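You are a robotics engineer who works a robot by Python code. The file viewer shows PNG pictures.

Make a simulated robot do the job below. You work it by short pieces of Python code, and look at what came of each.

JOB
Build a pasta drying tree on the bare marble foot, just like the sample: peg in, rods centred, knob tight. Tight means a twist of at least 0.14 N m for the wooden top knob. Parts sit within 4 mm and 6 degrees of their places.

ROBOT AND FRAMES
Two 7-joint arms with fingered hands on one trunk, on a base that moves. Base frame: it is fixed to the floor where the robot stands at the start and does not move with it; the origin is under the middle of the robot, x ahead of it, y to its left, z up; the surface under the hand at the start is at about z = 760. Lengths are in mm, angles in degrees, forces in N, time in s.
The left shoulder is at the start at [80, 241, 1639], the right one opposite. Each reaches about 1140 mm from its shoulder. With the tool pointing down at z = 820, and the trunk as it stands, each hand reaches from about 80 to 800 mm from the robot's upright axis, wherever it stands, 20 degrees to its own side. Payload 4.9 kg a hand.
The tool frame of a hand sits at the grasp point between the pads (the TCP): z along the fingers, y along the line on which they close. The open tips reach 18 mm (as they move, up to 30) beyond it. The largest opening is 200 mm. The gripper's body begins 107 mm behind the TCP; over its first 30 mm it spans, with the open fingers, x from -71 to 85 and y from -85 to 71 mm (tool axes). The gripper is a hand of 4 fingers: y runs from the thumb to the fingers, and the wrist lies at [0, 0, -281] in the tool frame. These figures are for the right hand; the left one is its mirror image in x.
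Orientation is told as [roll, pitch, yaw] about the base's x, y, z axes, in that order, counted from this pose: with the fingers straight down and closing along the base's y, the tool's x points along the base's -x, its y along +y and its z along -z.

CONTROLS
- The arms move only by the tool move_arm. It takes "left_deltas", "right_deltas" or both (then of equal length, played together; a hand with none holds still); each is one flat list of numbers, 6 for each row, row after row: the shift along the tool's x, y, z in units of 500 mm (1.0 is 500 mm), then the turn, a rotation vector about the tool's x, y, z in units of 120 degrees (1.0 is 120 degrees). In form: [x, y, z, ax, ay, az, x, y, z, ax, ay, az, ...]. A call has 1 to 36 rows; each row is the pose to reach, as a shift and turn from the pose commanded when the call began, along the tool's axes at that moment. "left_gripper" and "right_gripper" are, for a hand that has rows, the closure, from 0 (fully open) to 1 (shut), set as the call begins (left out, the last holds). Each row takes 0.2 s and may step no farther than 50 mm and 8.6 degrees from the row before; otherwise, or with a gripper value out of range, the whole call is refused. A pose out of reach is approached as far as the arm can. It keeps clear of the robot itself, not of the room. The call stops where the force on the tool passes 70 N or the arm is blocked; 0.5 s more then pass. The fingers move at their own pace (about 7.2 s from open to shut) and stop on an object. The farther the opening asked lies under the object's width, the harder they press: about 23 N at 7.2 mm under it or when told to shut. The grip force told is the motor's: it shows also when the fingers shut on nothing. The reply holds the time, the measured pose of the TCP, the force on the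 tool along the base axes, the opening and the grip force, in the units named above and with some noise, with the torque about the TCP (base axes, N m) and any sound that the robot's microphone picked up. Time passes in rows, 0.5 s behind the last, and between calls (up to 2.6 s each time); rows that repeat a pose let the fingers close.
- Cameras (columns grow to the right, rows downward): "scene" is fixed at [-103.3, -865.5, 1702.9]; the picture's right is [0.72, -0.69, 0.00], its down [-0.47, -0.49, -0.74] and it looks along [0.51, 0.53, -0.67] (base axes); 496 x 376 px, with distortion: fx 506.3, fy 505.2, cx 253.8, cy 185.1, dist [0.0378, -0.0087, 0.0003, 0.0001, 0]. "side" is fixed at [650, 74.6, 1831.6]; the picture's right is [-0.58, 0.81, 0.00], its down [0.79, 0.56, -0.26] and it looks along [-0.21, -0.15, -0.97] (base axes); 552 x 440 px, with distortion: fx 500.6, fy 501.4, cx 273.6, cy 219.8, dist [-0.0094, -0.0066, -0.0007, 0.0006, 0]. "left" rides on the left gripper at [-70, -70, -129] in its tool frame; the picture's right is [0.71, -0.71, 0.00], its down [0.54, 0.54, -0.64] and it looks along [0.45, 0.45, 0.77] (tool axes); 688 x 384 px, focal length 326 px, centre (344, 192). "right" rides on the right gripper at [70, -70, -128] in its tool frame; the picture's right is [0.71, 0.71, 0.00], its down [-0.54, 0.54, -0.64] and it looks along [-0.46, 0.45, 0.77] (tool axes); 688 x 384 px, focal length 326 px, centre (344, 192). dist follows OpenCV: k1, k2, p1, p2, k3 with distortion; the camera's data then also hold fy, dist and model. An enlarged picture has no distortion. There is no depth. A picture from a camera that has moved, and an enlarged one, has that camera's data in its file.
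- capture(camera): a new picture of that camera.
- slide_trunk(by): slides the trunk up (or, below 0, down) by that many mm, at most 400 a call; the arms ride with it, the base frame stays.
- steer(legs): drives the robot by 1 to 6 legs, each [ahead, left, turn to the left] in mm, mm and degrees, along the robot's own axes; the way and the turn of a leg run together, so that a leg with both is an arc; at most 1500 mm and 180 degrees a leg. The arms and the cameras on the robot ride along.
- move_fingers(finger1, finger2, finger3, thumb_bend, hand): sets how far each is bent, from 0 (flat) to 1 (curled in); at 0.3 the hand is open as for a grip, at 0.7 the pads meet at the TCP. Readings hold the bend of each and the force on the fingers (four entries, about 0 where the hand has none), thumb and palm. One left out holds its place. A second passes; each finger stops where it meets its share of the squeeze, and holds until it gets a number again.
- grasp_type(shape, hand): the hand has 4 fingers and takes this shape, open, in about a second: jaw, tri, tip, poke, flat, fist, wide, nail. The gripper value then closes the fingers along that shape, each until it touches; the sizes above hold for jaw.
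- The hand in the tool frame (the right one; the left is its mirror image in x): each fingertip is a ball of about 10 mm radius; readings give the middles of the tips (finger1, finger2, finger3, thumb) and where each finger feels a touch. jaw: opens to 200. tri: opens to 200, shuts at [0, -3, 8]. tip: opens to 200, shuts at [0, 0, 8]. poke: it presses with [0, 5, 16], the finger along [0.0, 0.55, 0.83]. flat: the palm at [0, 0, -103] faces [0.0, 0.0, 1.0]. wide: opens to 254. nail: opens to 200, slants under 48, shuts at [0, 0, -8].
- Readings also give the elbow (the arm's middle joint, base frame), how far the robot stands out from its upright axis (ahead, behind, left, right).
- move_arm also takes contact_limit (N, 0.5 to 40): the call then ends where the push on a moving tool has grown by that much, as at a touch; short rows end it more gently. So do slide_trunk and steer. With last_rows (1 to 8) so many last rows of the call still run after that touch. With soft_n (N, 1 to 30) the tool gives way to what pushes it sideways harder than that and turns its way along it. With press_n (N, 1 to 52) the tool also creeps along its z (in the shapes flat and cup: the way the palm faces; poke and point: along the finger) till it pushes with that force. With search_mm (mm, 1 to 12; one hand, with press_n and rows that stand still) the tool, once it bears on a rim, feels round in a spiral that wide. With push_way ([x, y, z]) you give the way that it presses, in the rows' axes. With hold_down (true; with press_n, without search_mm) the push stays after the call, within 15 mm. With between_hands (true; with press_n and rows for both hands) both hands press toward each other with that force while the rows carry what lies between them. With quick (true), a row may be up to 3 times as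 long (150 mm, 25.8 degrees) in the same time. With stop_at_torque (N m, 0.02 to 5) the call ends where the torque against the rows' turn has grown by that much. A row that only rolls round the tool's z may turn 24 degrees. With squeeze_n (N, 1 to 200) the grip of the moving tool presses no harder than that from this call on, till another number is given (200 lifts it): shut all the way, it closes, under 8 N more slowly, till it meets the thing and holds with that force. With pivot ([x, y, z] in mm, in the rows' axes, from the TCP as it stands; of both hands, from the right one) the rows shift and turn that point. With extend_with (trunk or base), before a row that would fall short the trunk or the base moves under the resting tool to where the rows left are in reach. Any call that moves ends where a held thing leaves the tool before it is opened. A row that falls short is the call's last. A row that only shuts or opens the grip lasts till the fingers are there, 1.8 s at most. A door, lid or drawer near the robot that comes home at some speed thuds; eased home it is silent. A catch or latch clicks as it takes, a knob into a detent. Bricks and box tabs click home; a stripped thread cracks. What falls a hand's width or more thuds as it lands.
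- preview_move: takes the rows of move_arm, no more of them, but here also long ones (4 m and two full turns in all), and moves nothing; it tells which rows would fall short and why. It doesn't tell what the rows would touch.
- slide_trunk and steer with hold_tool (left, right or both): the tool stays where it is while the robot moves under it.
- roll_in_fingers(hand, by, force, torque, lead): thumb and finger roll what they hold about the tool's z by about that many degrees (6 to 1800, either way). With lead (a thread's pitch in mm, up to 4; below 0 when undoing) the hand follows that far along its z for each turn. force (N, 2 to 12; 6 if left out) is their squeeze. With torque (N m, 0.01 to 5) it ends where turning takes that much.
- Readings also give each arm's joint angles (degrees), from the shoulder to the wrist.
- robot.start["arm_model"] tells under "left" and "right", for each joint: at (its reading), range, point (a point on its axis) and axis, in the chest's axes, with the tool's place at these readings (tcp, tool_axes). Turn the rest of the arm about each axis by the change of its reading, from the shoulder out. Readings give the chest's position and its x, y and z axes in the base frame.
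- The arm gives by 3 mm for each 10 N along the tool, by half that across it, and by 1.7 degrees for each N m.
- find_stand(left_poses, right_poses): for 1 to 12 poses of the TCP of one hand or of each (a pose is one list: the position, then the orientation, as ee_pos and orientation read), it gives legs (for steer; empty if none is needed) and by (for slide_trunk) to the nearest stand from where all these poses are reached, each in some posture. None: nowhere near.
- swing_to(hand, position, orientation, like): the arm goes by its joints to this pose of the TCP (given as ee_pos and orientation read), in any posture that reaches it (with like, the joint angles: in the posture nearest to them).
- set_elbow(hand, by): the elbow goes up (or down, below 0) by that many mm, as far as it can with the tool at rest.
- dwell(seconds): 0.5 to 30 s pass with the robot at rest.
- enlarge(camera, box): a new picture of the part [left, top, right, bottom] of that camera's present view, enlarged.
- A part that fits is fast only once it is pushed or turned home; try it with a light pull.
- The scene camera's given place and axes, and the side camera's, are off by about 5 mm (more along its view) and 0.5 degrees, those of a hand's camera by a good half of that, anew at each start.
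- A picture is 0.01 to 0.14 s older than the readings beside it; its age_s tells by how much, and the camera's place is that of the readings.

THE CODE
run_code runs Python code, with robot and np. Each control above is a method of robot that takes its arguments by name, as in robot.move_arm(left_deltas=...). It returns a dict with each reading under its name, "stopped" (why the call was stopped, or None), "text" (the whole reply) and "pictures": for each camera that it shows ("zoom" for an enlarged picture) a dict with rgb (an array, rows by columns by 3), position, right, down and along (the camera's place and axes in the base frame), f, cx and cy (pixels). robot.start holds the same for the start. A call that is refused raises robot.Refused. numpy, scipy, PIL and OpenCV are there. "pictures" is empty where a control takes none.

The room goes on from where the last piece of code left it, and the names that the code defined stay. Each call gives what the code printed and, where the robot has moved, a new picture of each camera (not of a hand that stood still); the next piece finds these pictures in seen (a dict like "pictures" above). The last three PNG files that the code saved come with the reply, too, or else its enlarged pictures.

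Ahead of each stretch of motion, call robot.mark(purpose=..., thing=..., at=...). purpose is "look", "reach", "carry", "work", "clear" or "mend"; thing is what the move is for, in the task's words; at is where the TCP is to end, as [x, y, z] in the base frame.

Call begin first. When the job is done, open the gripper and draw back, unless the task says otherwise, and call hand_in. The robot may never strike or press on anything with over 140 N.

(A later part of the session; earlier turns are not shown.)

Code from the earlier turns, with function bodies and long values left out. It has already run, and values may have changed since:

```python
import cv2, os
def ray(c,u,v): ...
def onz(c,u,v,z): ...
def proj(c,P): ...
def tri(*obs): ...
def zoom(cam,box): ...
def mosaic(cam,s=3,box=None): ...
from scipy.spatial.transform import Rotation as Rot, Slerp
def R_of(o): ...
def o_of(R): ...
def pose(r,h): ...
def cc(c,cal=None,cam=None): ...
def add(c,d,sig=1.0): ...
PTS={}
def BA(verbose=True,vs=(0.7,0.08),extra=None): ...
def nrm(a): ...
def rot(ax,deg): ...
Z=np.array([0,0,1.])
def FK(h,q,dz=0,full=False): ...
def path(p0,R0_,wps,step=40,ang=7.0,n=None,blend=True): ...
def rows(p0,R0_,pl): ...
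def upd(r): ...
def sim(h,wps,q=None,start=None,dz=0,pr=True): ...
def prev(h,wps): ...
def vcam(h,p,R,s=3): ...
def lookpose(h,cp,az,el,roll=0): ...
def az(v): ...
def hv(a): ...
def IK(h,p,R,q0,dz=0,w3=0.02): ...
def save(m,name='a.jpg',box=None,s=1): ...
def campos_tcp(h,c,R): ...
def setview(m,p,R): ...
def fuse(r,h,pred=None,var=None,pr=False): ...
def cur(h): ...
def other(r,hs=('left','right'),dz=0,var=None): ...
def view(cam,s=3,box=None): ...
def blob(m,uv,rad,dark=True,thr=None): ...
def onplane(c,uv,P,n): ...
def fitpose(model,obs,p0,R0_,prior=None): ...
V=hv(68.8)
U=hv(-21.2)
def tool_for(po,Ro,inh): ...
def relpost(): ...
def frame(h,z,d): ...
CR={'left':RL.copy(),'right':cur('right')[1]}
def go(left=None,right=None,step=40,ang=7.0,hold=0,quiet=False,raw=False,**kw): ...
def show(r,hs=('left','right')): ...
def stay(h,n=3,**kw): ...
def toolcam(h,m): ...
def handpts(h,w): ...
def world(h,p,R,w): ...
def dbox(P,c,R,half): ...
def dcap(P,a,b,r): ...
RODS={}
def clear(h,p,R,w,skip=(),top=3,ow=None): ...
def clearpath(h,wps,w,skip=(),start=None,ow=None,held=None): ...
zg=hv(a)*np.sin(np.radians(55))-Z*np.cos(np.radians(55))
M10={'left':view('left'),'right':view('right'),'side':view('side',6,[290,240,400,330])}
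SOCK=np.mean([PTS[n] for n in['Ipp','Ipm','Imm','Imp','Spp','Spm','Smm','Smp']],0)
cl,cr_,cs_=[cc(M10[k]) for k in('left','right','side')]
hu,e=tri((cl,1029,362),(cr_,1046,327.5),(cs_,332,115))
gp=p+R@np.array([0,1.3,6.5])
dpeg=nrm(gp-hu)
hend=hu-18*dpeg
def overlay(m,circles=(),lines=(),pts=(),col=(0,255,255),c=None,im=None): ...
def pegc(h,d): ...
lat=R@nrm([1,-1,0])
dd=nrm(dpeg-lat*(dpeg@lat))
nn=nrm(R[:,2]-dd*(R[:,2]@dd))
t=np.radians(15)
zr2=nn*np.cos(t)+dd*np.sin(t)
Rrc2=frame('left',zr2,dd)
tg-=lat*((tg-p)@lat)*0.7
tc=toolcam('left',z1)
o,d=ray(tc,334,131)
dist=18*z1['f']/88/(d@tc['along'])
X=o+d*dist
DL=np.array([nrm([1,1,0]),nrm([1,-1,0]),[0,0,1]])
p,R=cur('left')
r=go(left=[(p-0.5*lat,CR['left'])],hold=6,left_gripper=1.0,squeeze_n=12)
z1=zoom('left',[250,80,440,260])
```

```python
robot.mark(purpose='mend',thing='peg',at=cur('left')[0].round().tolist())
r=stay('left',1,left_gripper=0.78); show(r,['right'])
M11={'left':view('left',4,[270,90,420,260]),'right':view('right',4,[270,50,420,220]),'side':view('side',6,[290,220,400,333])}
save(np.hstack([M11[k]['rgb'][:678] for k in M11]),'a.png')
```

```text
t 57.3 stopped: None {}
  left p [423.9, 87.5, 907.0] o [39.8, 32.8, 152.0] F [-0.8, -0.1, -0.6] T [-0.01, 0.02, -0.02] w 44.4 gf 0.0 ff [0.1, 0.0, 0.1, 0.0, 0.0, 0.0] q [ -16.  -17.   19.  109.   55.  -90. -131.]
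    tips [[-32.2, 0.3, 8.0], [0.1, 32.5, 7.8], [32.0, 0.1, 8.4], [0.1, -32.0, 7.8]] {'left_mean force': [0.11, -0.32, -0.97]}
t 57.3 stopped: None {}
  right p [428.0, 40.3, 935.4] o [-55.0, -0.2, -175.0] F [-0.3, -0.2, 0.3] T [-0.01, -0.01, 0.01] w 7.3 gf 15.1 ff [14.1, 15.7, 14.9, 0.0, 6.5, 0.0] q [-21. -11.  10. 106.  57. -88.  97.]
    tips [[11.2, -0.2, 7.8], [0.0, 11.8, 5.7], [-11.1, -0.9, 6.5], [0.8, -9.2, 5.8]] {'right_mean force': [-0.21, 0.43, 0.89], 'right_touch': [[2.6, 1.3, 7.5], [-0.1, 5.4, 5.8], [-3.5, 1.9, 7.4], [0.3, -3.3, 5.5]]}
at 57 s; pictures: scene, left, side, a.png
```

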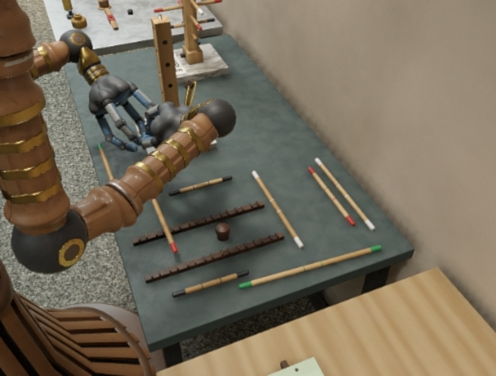

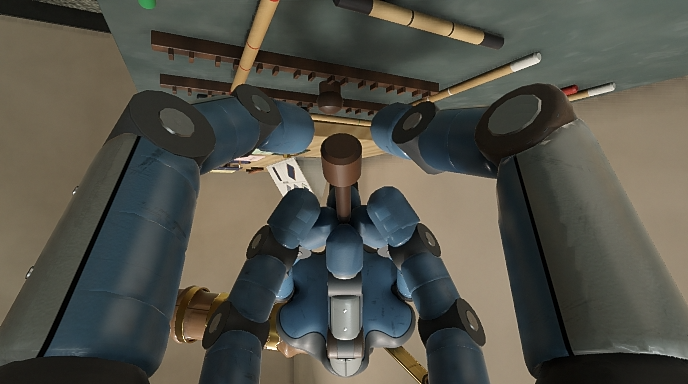

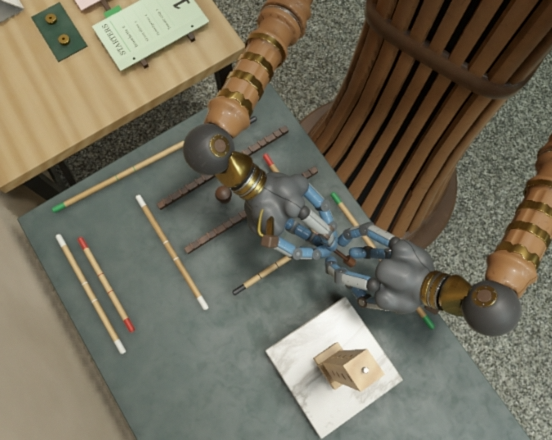

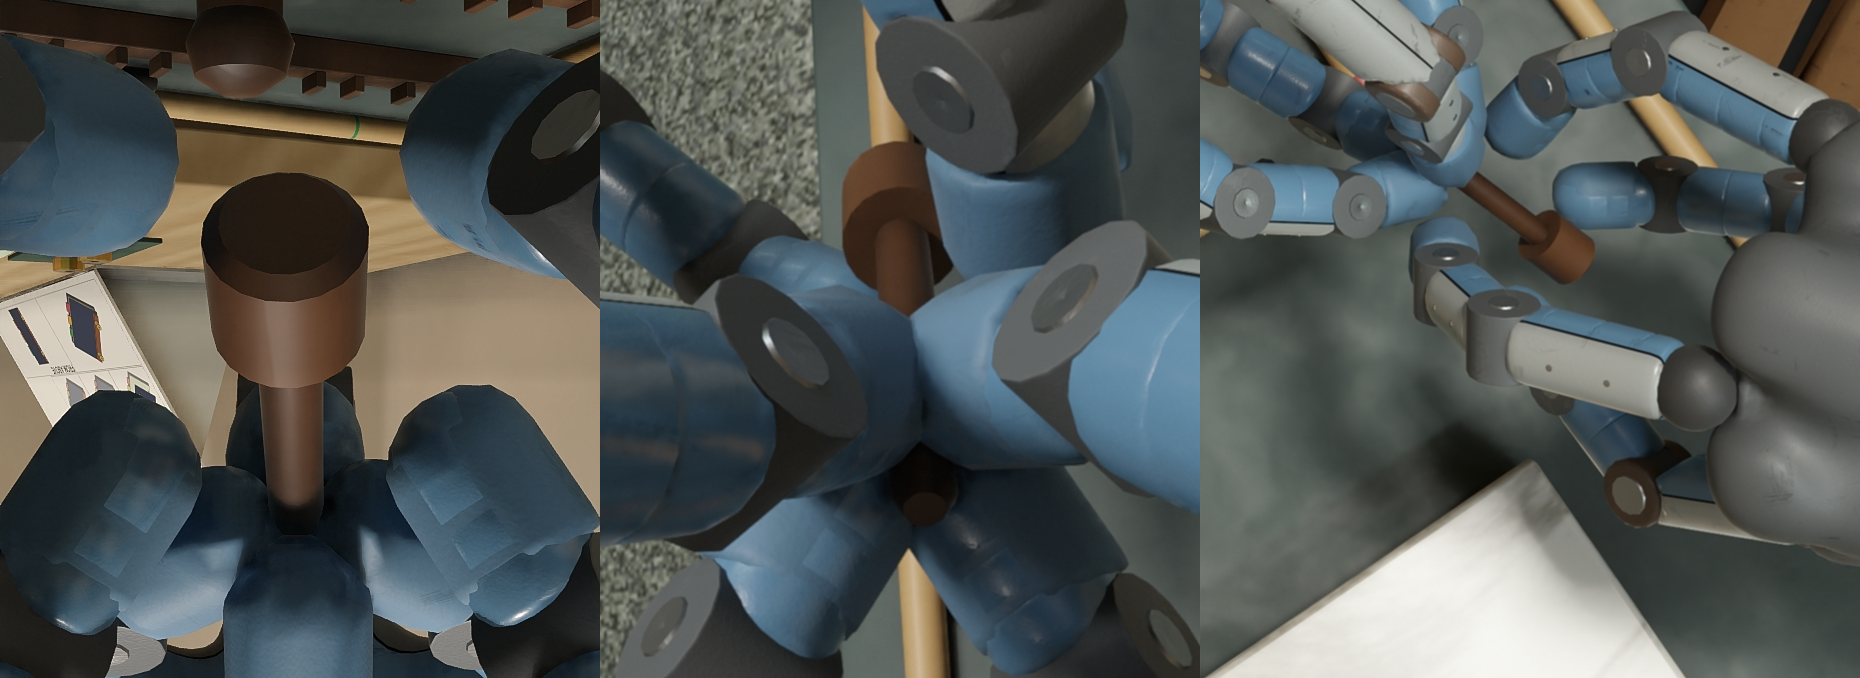

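```python
cl,cr_,cs_=[cc(M11[k]) for k in('left','right','side')]
hu,e=tri((cl,288,332),(cr_,302,240),(cs_,341,233)); print(hu,e)
o,d=ray(cl,288,332); hu=o+d*((hu-o)@d)
o,d=ray(cl,285,238); X=o+d*18*cl['f']/167/(d@cl['along'])
p,R=cur('right'); gp=p+R@np.array([0,1.3,6.5]); dpeg=nrm(gp-hu); print(hu,X+16*dpeg,dpeg)
hc=(hu-9*dpeg+X+7*dpeg)/2
p,R=cur('left'); nn=nrm(R[:,2]-dpeg*(R[:,2]@dpeg))
def tiltpose(c,d,n,t,spin=0,zc=7.0):
    t=np.radians(t); z=n*np.cos(t)+d*np.sin(t); y=d*np.cos(t)-n*np.sin(t); R=np.array([np.cross(y,z),y,z]).T@rot([0,0,1],spin); return c-zc*z,R
wl=[tiltpose(hc,dpeg,nn,28,40,12),tiltpose(hc,dpeg,nn,35,10,11),tiltpose(hc,dpeg,nn,35,0,7)]
for pp_,RR in path(p,R,wl,5,6):
    P,rad,l=world('left',pp_,RR,44); print(round((dcap(P,hc-4*dpeg,hc+4*dpeg,9.5)-rad).min(),1),round((dcap(P,hc,hc+74*dpeg,4)-rad).min(),1),end=' | ')
clearpath('left',wl,44); sim('left',wl); pr=prev('left',wl)
if 'every row' in pr['text']:
    robot.mark(purpose='mend',thing='peg',at=wl[-1][0].round().tolist())
    r=go(left=wl,step=8,ang=6)
    M12={'left':view('left',4,[260,70,440,240]),'right':view('right',4,[270,50,420,220]),'side':view('side',6,[290,220,400,333])}
    save(np.hstack([overlay(M12[k],pegc(hc-9*dpeg,dpeg))[:678] for k in M12]),'a.png')
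```

```text
[423.86  88.71 902.79] [0.68, 0.78, 0.15]
[423.21  88.64 902.99] [423.67  87.31 902.12] [ 0.1  -0.84  0.53]
4.4 8.6 | 5.3 8.8 | 6.7 9.4 | 8.3 10.3 | 9.4 11.1 | 9.7 10.4 | 9.5 9.3 | 9.4 8.5 | 9.3 7.8 | 9.2 7.1 | 9.2 5.8 | 9.3 4.4 | 9.3 3.5 |   clear left [(6.2, 'hand', 'dist'), (69.6, 'marble', 'mid'), (70.0, 'post', 'prox'), (81.7, 'table', 'prox'), (82.1, 'G2', 'cam')]
  sim left [422. 106. 904.] q [ -12.  -16.   22.  102.   66.  -92. -133.] err 0.0 elbow [  -5.  277. 1108.]
  sim left [422. 106. 902.] q [  -9.  -15.   22.   96.   72.  -94. -108.] err 0.0 elbow [   3.  270. 1106.]
  sim left [422. 102. 900.] q [ -9. -15.  21.  96.  72. -93. -98.] err 0.0 elbow [   3.  269. 1106.]
every row is in reach
left fingertips at the last pose, as now bent (base frame): [[392.0, 90.0, 899.0], [426.0, 81.0, 928.0], [455.0, 97.0, 897.0], [421.0, 106.0, 869.0]]
    left est [421.91 101.99 900.59] ee-pred [0.22 0.14 0.51] cam-pred [-0.09 -0.01  0.09]
    ang err [ 0.13 -0.12 -0.06]
t 60.2 stopped: None {}
  left p [422.1, 102.1, 901.0] o [67.0, -1.2, -173.9] F [-0.3, 0.1, 1.0] T [-0.01, 0.02, 0.01] w 43.8 gf 0.1 ff [0.1, 0.0, 0.1, 0.1, 0.0, 0.0] q [ -8. -15.  21.  97.  72. -93. -99.]
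    tips [[-32.2, 0.3, 8.0], [0.3, 31.4, 9.0], [32.0, 0.1, 8.4], [0.1, -32.0, 7.8]] {}
at 60 s; pictures: scene, left, side, a.png
```

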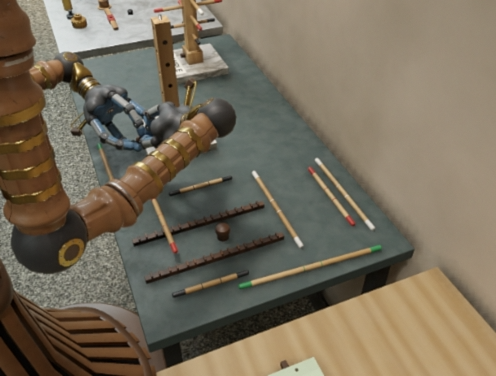

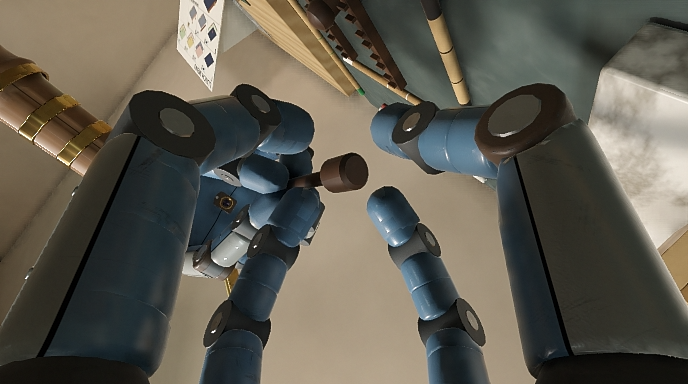

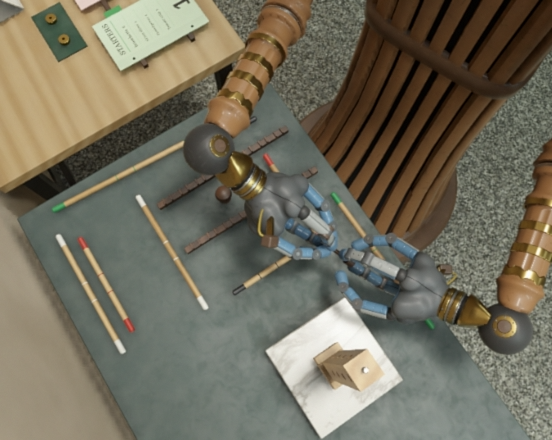

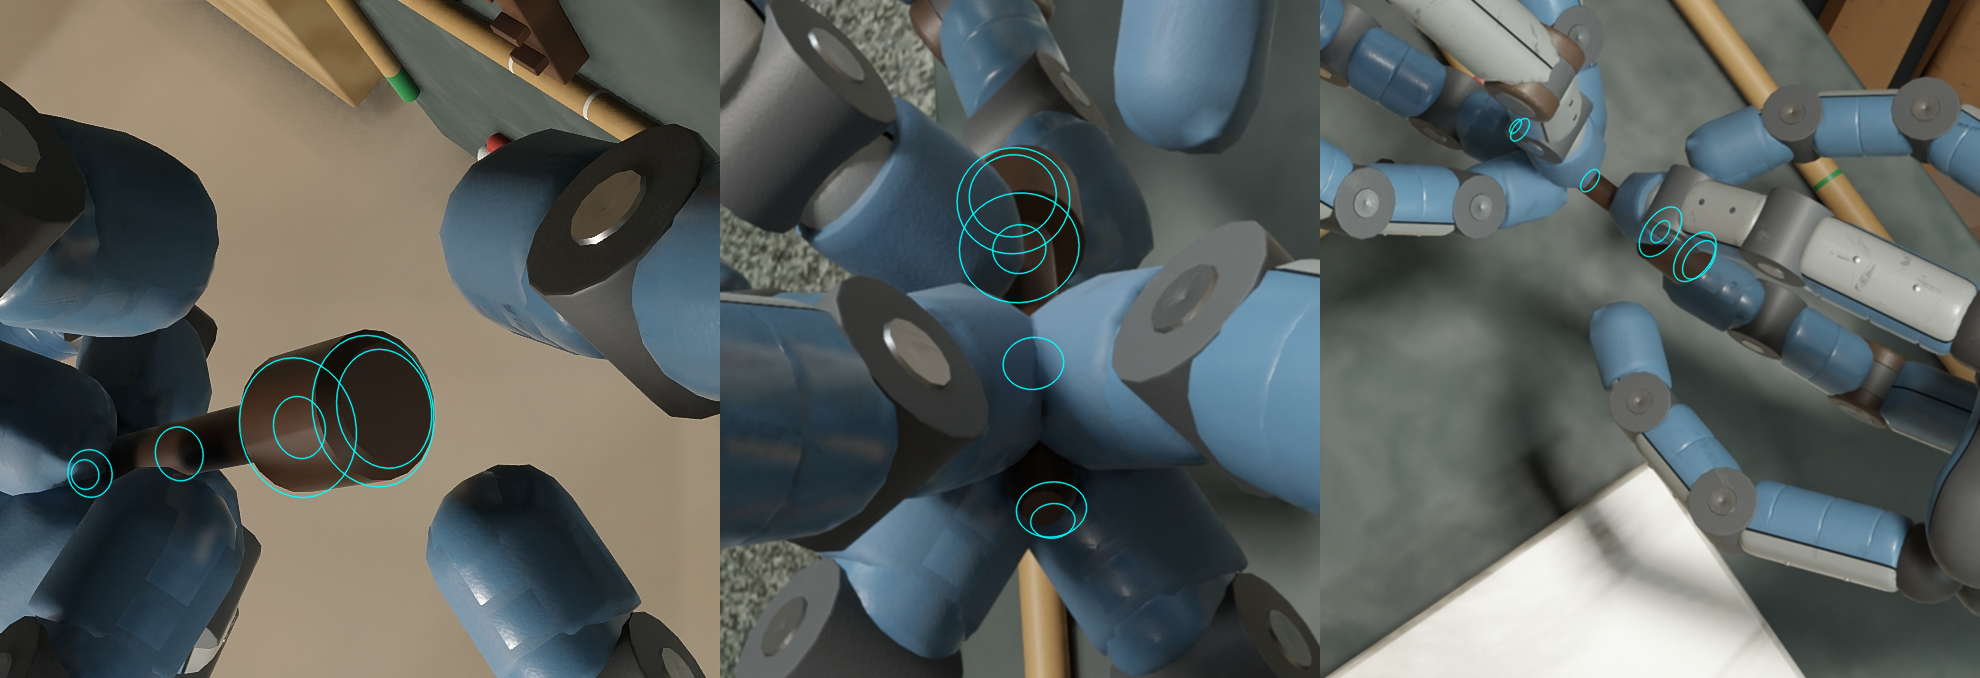

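```python
r=stay('left',2,left_gripper=1.0,squeeze_n=14); show(r,['right'])
M12={'left':view('left',4,[260,70,440,240]),'right':view('right',4,[270,50,420,220]),'side':view('side',6,[290,220,400,333])}
save(np.hstack([overlay(M12[k],pegc(hc-9*dpeg,dpeg))[:678] for k in M12]),'a.png')
```

```text
t 62.5 stopped: None {}
  left p [421.0, 101.7, 900.3] o [67.0, -1.1, -173.9] F [-1.0, 1.8, -0.8] T [0.02, -0.04, -0.06] w 21.1 gf 9.8 ff [7.9, 4.2, 8.7, 0.0, 6.6, 0.0] q [ -8. -15.  21.  97.  72. -93. -99.]
    tips [[-16.7, 0.5, 6.6], [0.6, 17.6, 4.8], [15.1, 0.1, 8.8], [0.3, -19.0, 6.8]] {'left_mean force': [0.24, 0.66, 0.04], 'left_touch': [[-9.2, -0.7, 8.5], [-0.5, 11.3, 9.1], [8.3, 0.3, 8.3], [-0.7, -11.3, 10.6]]}
t 62.5 stopped: None {}
  right p [428.0, 39.9, 935.7] o [-55.0, -0.1, -174.9] F [-0.4, -0.8, 0.5] T [-0.05, -0.04, 0.01] w 8.3 gf 15.2 ff [14.3, 16.6, 15.1, 0.1, 5.9, 0.1] q [-21. -11.  11. 106.  57. -88.  97.]
    tips [[11.2, -0.2, 7.8], [0.0, 11.8, 5.7], [-11.1, -0.9, 6.5], [0.8, -9.2, 5.8]] {'right_mean force': [-0.09, -0.83, -0.13], 'right_touch': [[4.8, 1.5, 7.3], [0.3, 5.4, 6.2], [-3.5, 0.9, 6.8], [-0.3, -3.0, 6.7]]}
at 62 s; pictures: scene, left, side, a.png
```

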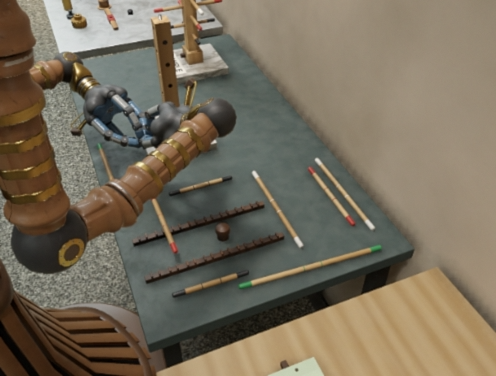

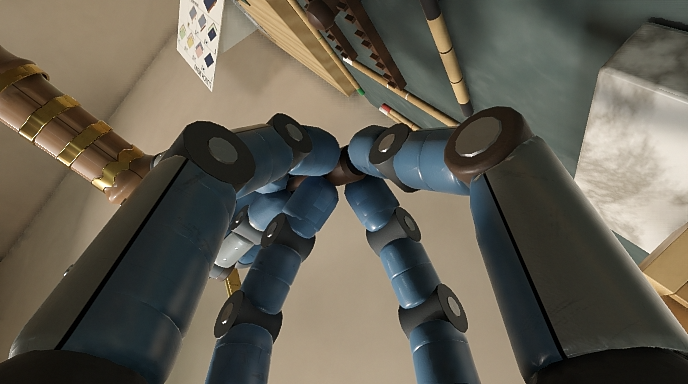

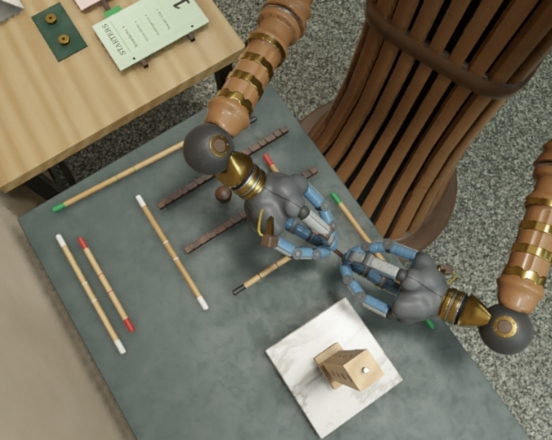

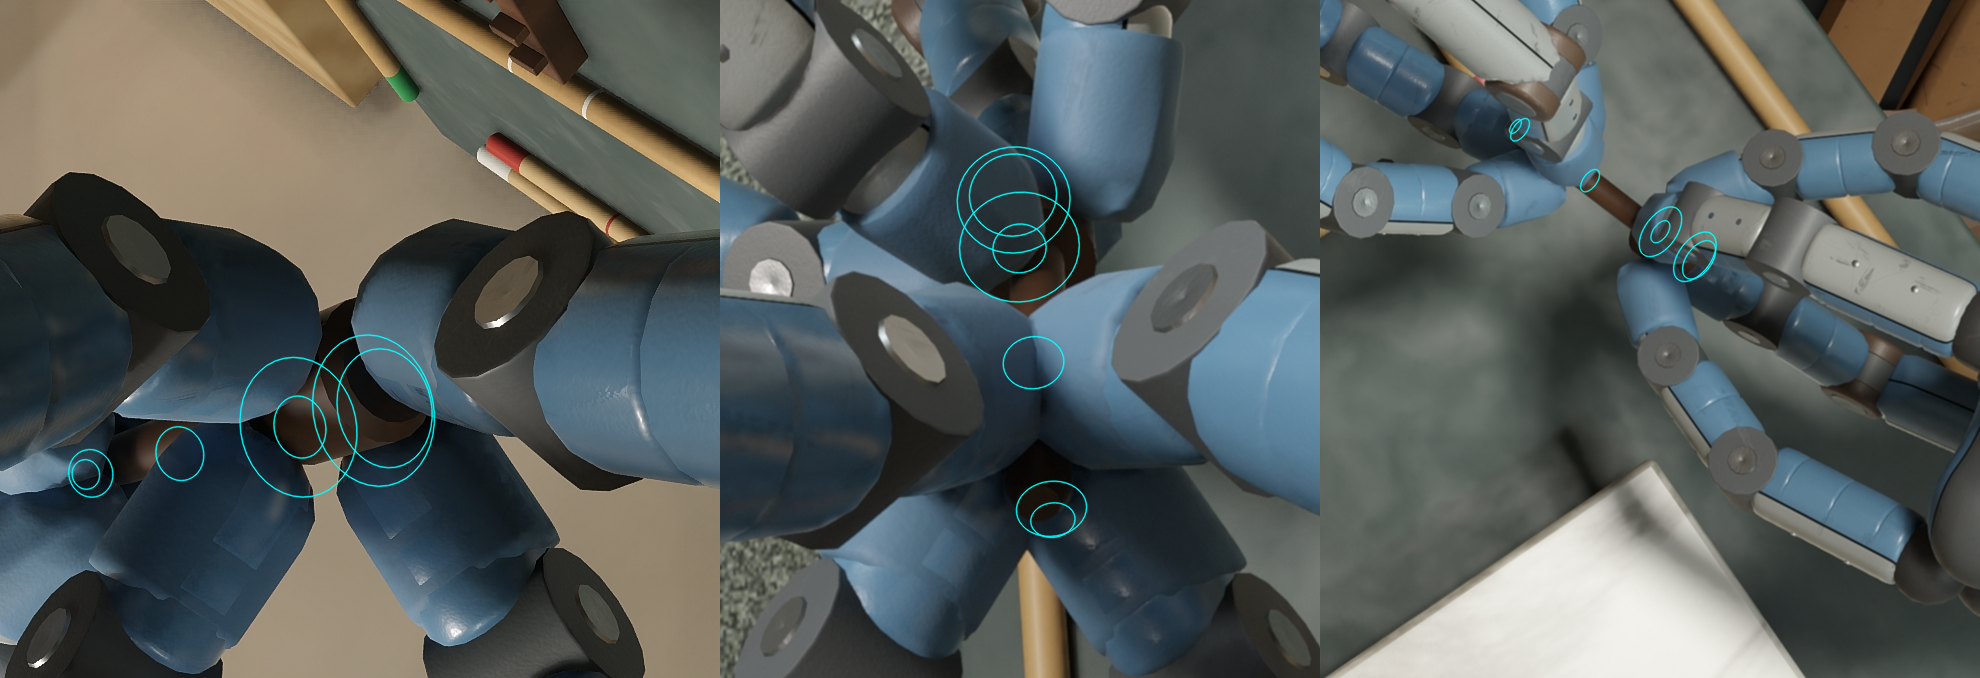

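```python
robot.mark(purpose='clear',thing='peg',at=(cur('right')[0]-50*zg).round().tolist())
r=stay('right',1,right_gripper=0.86); show(r,['left'])
M12={'left':view('left',4,[260,70,440,240]),'right':view('right',4,[270,50,420,220]),'side':view('side',6,[290,220,400,333])}
save(np.hstack([overlay(M12[k],pegc(hc-9*dpeg,dpeg)[3:])[:678] for k in M12]),'a.png')
```

```text
t 63.7 stopped: None {}
  right p [428.0, 40.4, 935.5] o [-55.1, -0.1, -174.9] F [-0.2, -0.1, 0.3] T [-0.02, 0.02, -0.02] w 27.4 gf 0.2 ff [0.0, 0.1, 0.0, 0.0, 0.0, 0.0] q [-21. -11.  10. 106.  57. -88.  97.]
    tips [[23.9, 0.1, 8.0], [-0.1, 24.3, 8.5], [-24.0, 0.0, 8.0], [0.3, -23.3, 8.2]] {'right_mean force': [-0.29, -0.93, 0.65]}
t 63.7 stopped: None {}
  left p [420.9, 101.2, 900.4] o [67.0, -1.1, -173.9] F [0.9, 0.3, 0.2] T [0.01, -0.01, 0.01] w 21.1 gf 9.4 ff [9.0, 3.6, 9.4, 0.0, 5.7, 0.0] q [ -8. -15.  21.  97.  72. -93. -99.]
    tips [[-16.7, 0.5, 6.6], [-1.1, 16.2, 4.8], [15.1, 0.1, 8.8], [0.3, -19.0, 6.8]] {'left_mean force': [0.14, 0.59, -0.01], 'left_touch': [[-8.8, -0.5, 9.2], [-1.0, 11.3, 9.2], [7.8, -1.5, 9.2], [0.0, -11.3, 9.5]]}
at 64 s; pictures: scene, right, side, a.png
```

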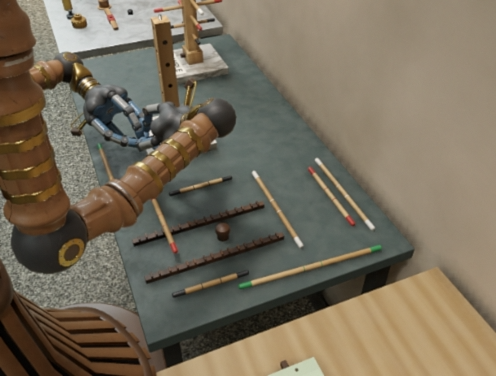

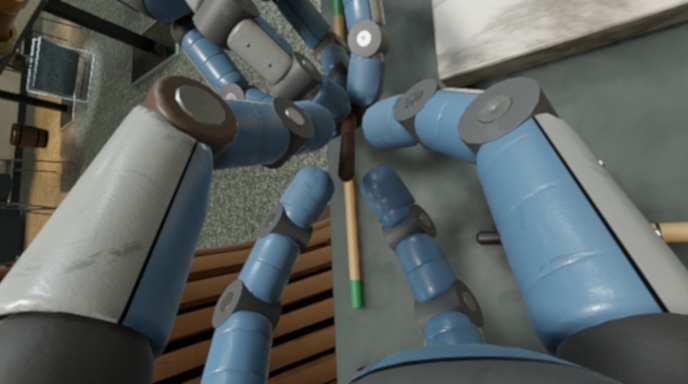

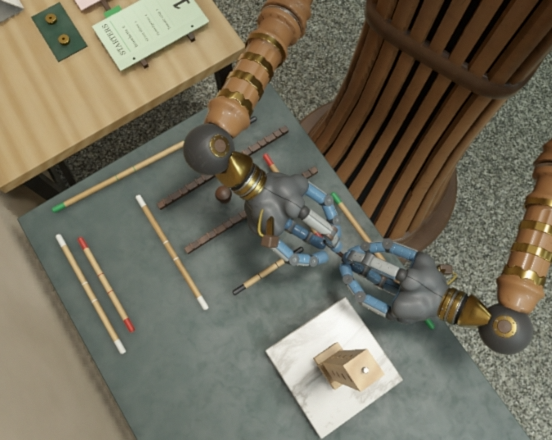

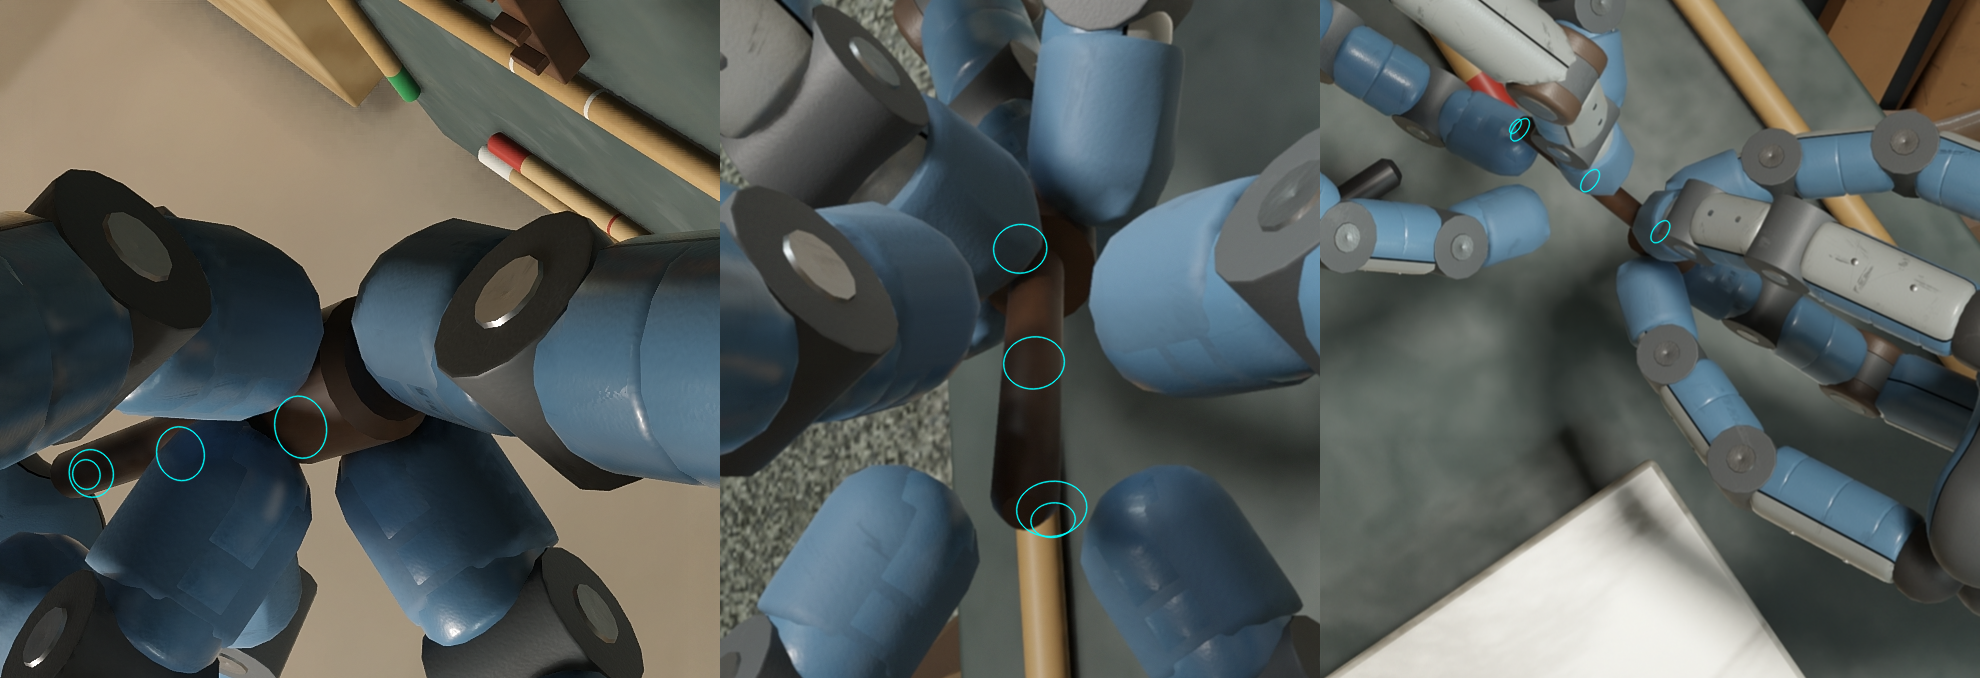

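```python
cl,cr_=[cc(M12[k]) for k in('left','right')]
def tri_on(o1,o2):
    X,e=tri(o1,o2); o,d=ray(*o1); return o+d*((X-o)@d),e
tp,e1=tri_on((cl,73,474),(cr_,306,494)); hu,e2=tri_on((cl,302,397),(cr_,315,263))
p,R=cur('left'); print(e1,e2,np.linalg.norm(tp-hu)); dpt=R.T@nrm(tp-hu); tpt=R.T@(tp-p)+2*dpt; print(tpt,dpt,R.T@(hu-p)-9*dpt,np.degrees(np.arcsin(dpt[2])))
HOLE=SOCK-27.7*U+0.3*V-20.4*Z
def aim(tipt,dt,P,d,up=-Z):
    a=nrm(np.array([0,0,1.])-dt*dt[2]); b=nrm(up-d*(up@d))
    R=np.array([d,b,np.cross(d,b)]).T@np.array([dt,a,np.cross(dt,a)]); return P-R@tipt,R
pi_,Ri=aim(tpt,dpt,HOLE-10*U,U)
print(pi_,o_of(Ri),clear('left',pi_,Ri,16),clear('left',pi_+55*U,Ri,16))
def visible(h,p,R,w,X,others=()):
    c=cc(vcam(h,p,R)); o=c['position']; out=[proj(c,X).round()]
    for hh,pp_,RR,ww in [(h,p,R,w)]+list(others):
        P,rad,l=world(hh,pp_,RR,ww); k=np.array([not(hh==h and x=='cam') for x in l]); out.append(round(float((dcap(P,o,X,0)-rad)[k].min()),1))
    return out
pr_,Rr=cur('right')
for azz,tl,dd in[(85,50,hv(-5)-0.8*Z),(80,50,hv(-5)-0.8*Z),(75,50,hv(-15)-0.5*Z)]:
    Rw_=frame('right',hv(azz)*np.sin(np.radians(tl))-Z*np.cos(np.radians(tl)),dd); pw=np.array([445,-10,925.])
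    print(visible('right',pw,Rw_,44,HOLE,[('left',pi_,Ri,16)]),visible('right',pw,Rw_,44,HOLE-60*U,[('left',pi_,Ri,16)])); sim('right',[(pw,Rw_)])
print(visible('left',pi_,Ri,16,HOLE))
```

```text
[0.85, 0.85] [0.74, 0.74] 61.15988236594112
[-2.98 60.59 46.2 ] [-0.02  0.87  0.49] [-1.17 -2.45 11.14] 29.076582734870264
[488.18 229.46 826.39] [  29.07   -0.8  -109.77] [(18.9, 'marble', 'dist'), (40.2, 'table', 'dist'), (49.9, 'post', 'prox')] [(-5.1, 'post', 'prox'), (-1.2, 'socket', 'dist'), (8.8, 'marble', 'dist')]
[array([1306.,  264.]), -1.7, 51.8] [array([1266.,   99.]), 16.8, 2.6]
  sim right [445. -10. 925.] q [-17. -14.  12. 110.  52. -85.  -2.] err 0.0 elbow [  14. -268. 1105.]
[array([1290.,  217.]), 3.9, 51.1] [array([1246.,   48.]), 17.4, 2.5]
  sim right [445. -10. 925.] q [-18. -17.  11. 112.  51. -80.  -0.] err 0.0 elbow [  -4. -274. 1108.]
[array([1262.,  193.]), 7.5, 50.6] [array([1233.,   17.]), 17.8, 2.6]
  sim right [445. -10. 925.] q [-18. -19.  10. 113.  50. -75.  -4.] err 0.0 elbow [ -21. -280. 1112.]
[array([809., 574.]), -0.6]
at 64 s; pictures: none, as the robot has not moved
```

```python
Rw_=frame('right',hv(72)*np.sin(np.radians(52))-Z*np.cos(np.radians(52)),hv(-18)-0.45*Z); pw=np.array([445,-10,915.])
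print(visible('right',pw,Rw_,44,HOLE),visible('right',pw,Rw_,44,HOLE-50*U))
pl,Rl=cur('left'); pr_,Rr=cur('right')
wl=[(pl+22*zg,CR['left']),(pi_-25*U+35*Z-15*V,Slerp([0,1],Rot.from_matrix([CR['left'],Ri]))(0.85).as_matrix()),(pi_,Ri)]
wr=[(pr_-25*zg,CR['right']),(pw,Rw_)]
clearpath('left',wl,16,ow=(pr_-25*zg,Rr,30)); clearpath('right',wr,44,ow=(pl+22*zg,Rl,16)); sim('left',wl); a1=prev('left',wl); a2=prev('right',wr)
if 'every row' in a1['text'] and 'every row' in a2['text']:
    robot.mark(purpose='carry',thing='peg',at=(pi_+48*U).round().tolist())
    r=go(left=wl,right=wr,step=14,ang=6,right_gripper=0.78)
    M13={'left':view('left',6,[215,140,335,240]),'right':view('right',6,[330,0,470,100])}
    save(np.hstack([overlay(M13[k],[(HOLE,U,4.5)]) for k in M13]),'a.png')
```

```text
[array([1256.,  168.]), 10.5] [array([1230.,   19.]), 17.7]
  clear left [(18.9, 'marble', 'dist'), (40.2, 'table', 'dist'), (49.4, 'hand', 'mid'), (49.9, 'post', 'prox'), (51.8, 'socket', 'dist')]
  clear right [(45.5, 'hand', 'dist'), (103.3, 'K2', 'dist'), (114.7, 'R1', 'dist'), (115.1, 'rail1', 'prox'), (116.8, 'table', 'dist')]
  sim left [420. 120. 888.] q [  -7.  -14.   22.   94.   71.  -95. -101.] err 0.0 elbow [  10.  267. 1105.]
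  sim left [459. 225. 861.] q [ -6. -26.  13. 116.  29. -65. -39.] err 0.0 elbow [ -83.  268. 1129.]
  sim left [488. 229. 826.] q [ -7. -22.   9. 111.  16. -63. -24.] err 0.0 elbow [ -51.  266. 1118.]
every row is in reach
left fingertips at the last pose, as now bent (base frame): [[486.0, 213.0, 820.0], [505.0, 223.0, 830.0], [497.0, 243.0, 819.0], [476.0, 234.0, 812.0]]
every row is in reach
right fingertips at the last pose, as now bent (base frame): [[443.0, 12.0, 927.0], [471.0, -5.0, 918.0], [454.0, -20.0, 892.0], [427.0, -4.0, 902.0]]
    left est [447.03 192.38 869.71] ee-pred [-41.68 -37.46  43.81] cam-pred [-40.82 -36.92  43.07]
    ang err [-13.52 -10.2  -25.73]
    right est [438.83   3.42 931.61] ee-pred [-5.7 13.5 16.6] cam-pred [-6.94 13.46 16.8 ]
    ang err [  5.89  42.54 -24.02]
t 66.5 stopped: stopped in row 12 (left hand): the held thing left the tool; the commanded pose is now the measured one {'stopped in row 12 (left hand)': 'the held thing left the tool; the commanded pose is now the measured one'}
  left p [446.5, 192.0, 870.2] o [44.9, -6.5, -136.7] F [-1.2, 0.4, 1.3] T [0.01, -0.01, 0.05] w 10.2 gf 0.0 ff [0.0, 0.0, 0.0, 0.0, 0.0, 0.1] q [ -1. -25.  15. 112.  50. -71. -65.]
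    tips [[-12.5, -0.5, 7.6], [0.3, 16.4, 8.0], [9.7, 0.0, 7.6], [-0.4, -16.0, 8.6]] {}
  right p [439.3, 3.5, 931.6] o [-30.2, 40.3, -137.6] F [0.7, 0.5, -0.1] T [0.01, -0.01, 0.0] w 43.5 gf 0.0 ff [0.1, 0.0, 0.0, 0.0, 0.1, 0.0] q [-26. -16.  15. 112.  51. -82.  47.]
    tips [[31.6, -0.2, 8.6], [-0.1, 30.8, 7.8], [-31.9, -0.5, 7.9], [-0.3, -31.7, 7.8]] {}
at 67 s; pictures: scene, right, left, side, a.png
```

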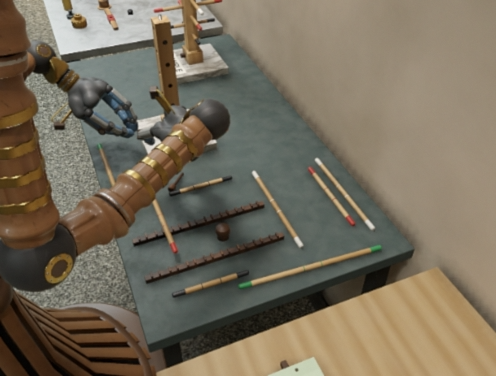

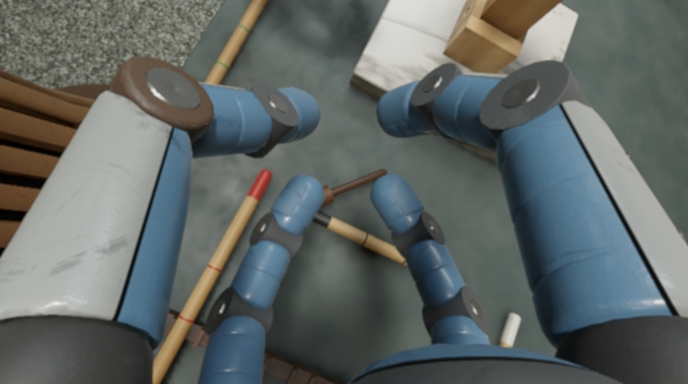

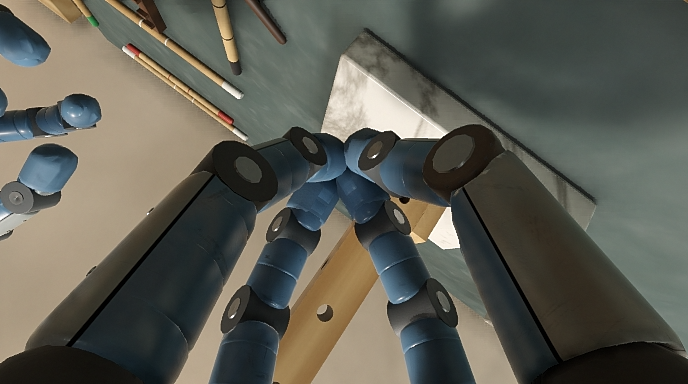

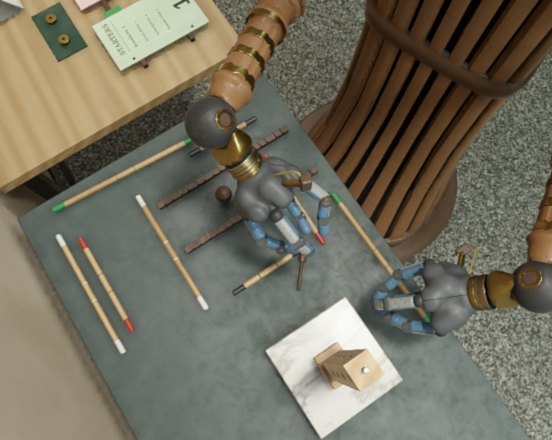

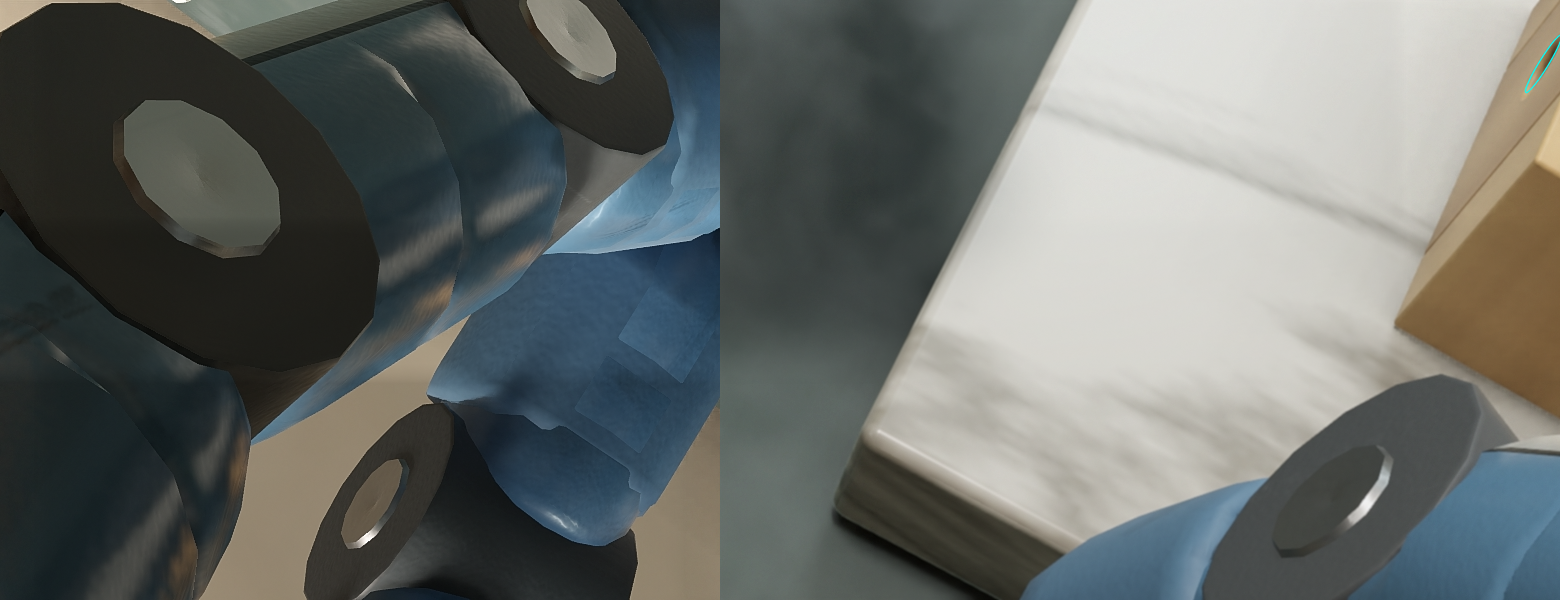

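```python
M14={'right':view('right',4,[250,130,450,290]),'side':view('side',6,[220,220,340,327]),'scene':view('scene',6,[150,140,250,247]),'left':view('left',4,[180,0,352,100])}
save(np.hstack([overlay(M14[k],pts=RODS['K2']+RODS['R1'])[:640] for k in('right','side','scene')]),'a.png'); save(M14['left'],'b.png')
```

```text
at 67 s; pictures: b.png
```

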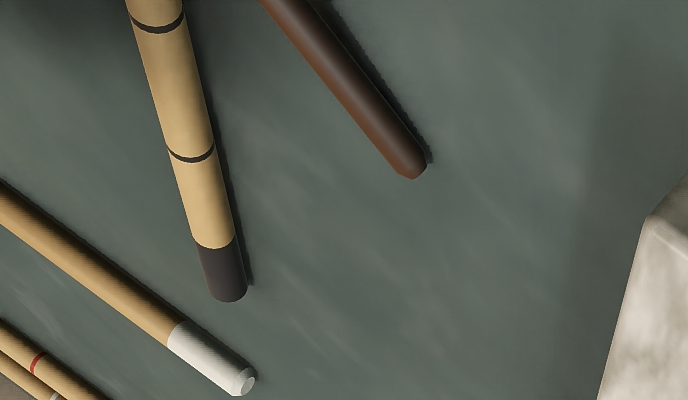

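View /workdir/runs/start0/a.png

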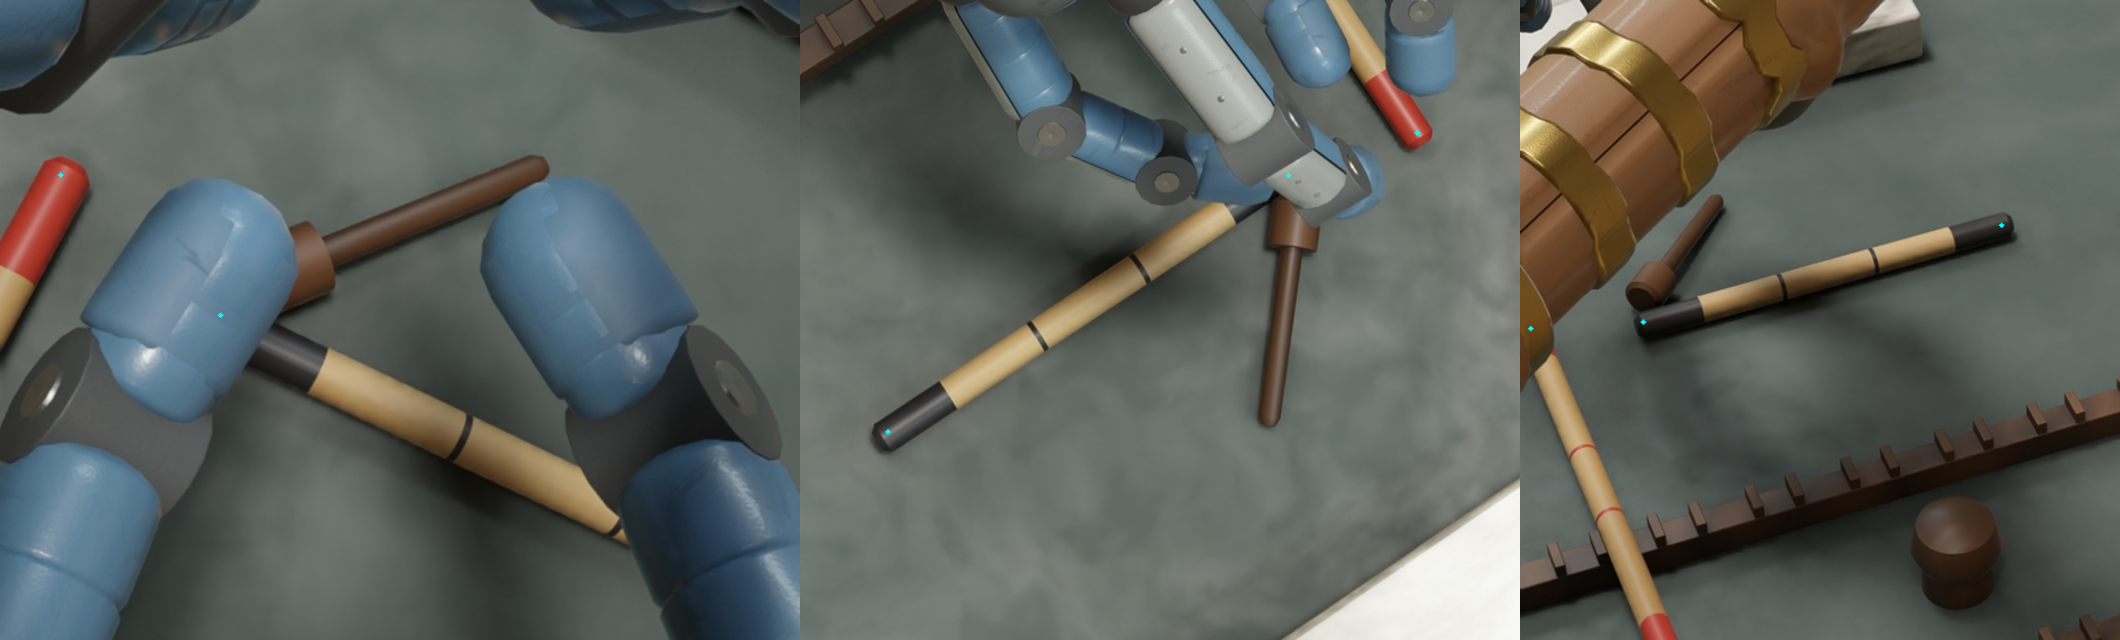

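```python
for n in RODS:
    a,d=PTS[n+'a'],PTS[n+'d']; e=nrm(d-a); m=(a+d)/2; L={'K':90,'R':120,'W':150,'G':180}[n[0]]; RODS[n]=[m-L*e,m+L*e]
c1,c2,c3=[cc(M14[k]) for k in('right','side','scene')]
pu_,e=tri((c1,321,258),(c2,491,246),(c3,140,277)); pt_,e2=tri((c1,541,168),(c2,469,420),(c3,196,203)); print('peg',pu_,e,pt_,e2,np.linalg.norm(pt_-pu_),az(pt_-pu_))
print('K2',onz(c2,149,396,767.3),onz(c2,238,335,767.3),onz(c2,339,268,767.3),onz(c2,430,210,767.3),onz(c2,77,440,767.3),RODS['K2'])
a,b=RODS['K2']; e=nrm((b-a)*[1,1,0]); pk=a+22*e; pk[2]=776.5
Rk=frame('right',-Z,rot(Z,90)@e); print(pk,o_of(Rk))
p,R=cur('right'); wr=[(pk+[-15,5,75],Rk),(pk+[0,0,35],Rk)]
clearpath('right',wr,42); sim('right',wr); a1=prev('right',wr)
if 'every row' in a1['text']:
    robot.mark(purpose='reach',thing='black-tipped rod',at=pk.round().tolist())
    r=go(right=wr,step=25,ang=6,right_gripper=0.81)
    M15={'right':view('right'),'side':view('side',6,[200,220,340,327])}
    save(overlay(M15['right'],[(a+s*e,e,7) for s in(2,30,68,112,150)]),'a.png',box=[300,0,1800,700],s=0.8); save(M15['side'],'b.png')
```

```text
peg [452.48  13.6  770.67] [0.72, 0.64, 0.19] [507.47  42.55 763.99] [1.22, 0.51, 0.76] 62.51062562542099 27.76377910976854
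K2 [566.38 -54.8  767.3 ] [530.34 -41.75 767.3 ] [489.61 -26.3  767.3 ] [453.22 -11.72 767.3 ] [593.74 -66.37 767.3 ] [array([594.28, -65.19, 766.88]), array([426.35,  -0.39, 767.53])]
[573.75 -57.27 776.5 ] [   0.     0.  -156.1]
  clear right [(25.5, 'K2', 'dist'), (33.0, 'table', 'dist'), (55.2, 'W1', 'dist'), (94.2, 'marble', 'mid'), (95.5, 'rail1', 'mid')]
  sim right [559. -52. 852.] q [-29.   8.   9.  91.  -1. -98.  86.] err 0.0 elbow [ 170. -195. 1112.]
  sim right [574. -57. 812.] q [-28.  10.  10.  83.  -1. -93.  85.] err 0.0 elbow [ 182. -191. 1116.]
every row is in reach
right fingertips at the last pose, as now bent (base frame): [[602.0, -44.0, 803.0], [586.0, -85.0, 803.0], [544.0, -69.0, 803.0], [560.0, -27.0, 803.0]]
    right est [574.05 -56.49 811.62] ee-pred [0.75 0.77 0.  ] cam-pred [-0.06  1.64  0.44]
    ang err [-0.13  0.05 -0.1 ]
t 70.0 stopped: None {}
  right p [574.5, -56.5, 811.5] o [0.1, -0.1, -156.2] F [0.2, 0.3, 0.1] T [-0.02, -0.01, -0.01] w 36.9 gf 0.2 ff [0.0, 0.0, 0.0, 0.1, 0.0, 0.0] q [-29.   9.  10.  84.  -2. -93.  85.]
    tips [[28.7, -0.1, 7.9], [0.4, 28.3, 7.2], [-28.6, -0.2, 8.3], [0.1, -29.2, 8.2]] {}
at 70 s; pictures: scene, right, side, a.png, b.png
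```

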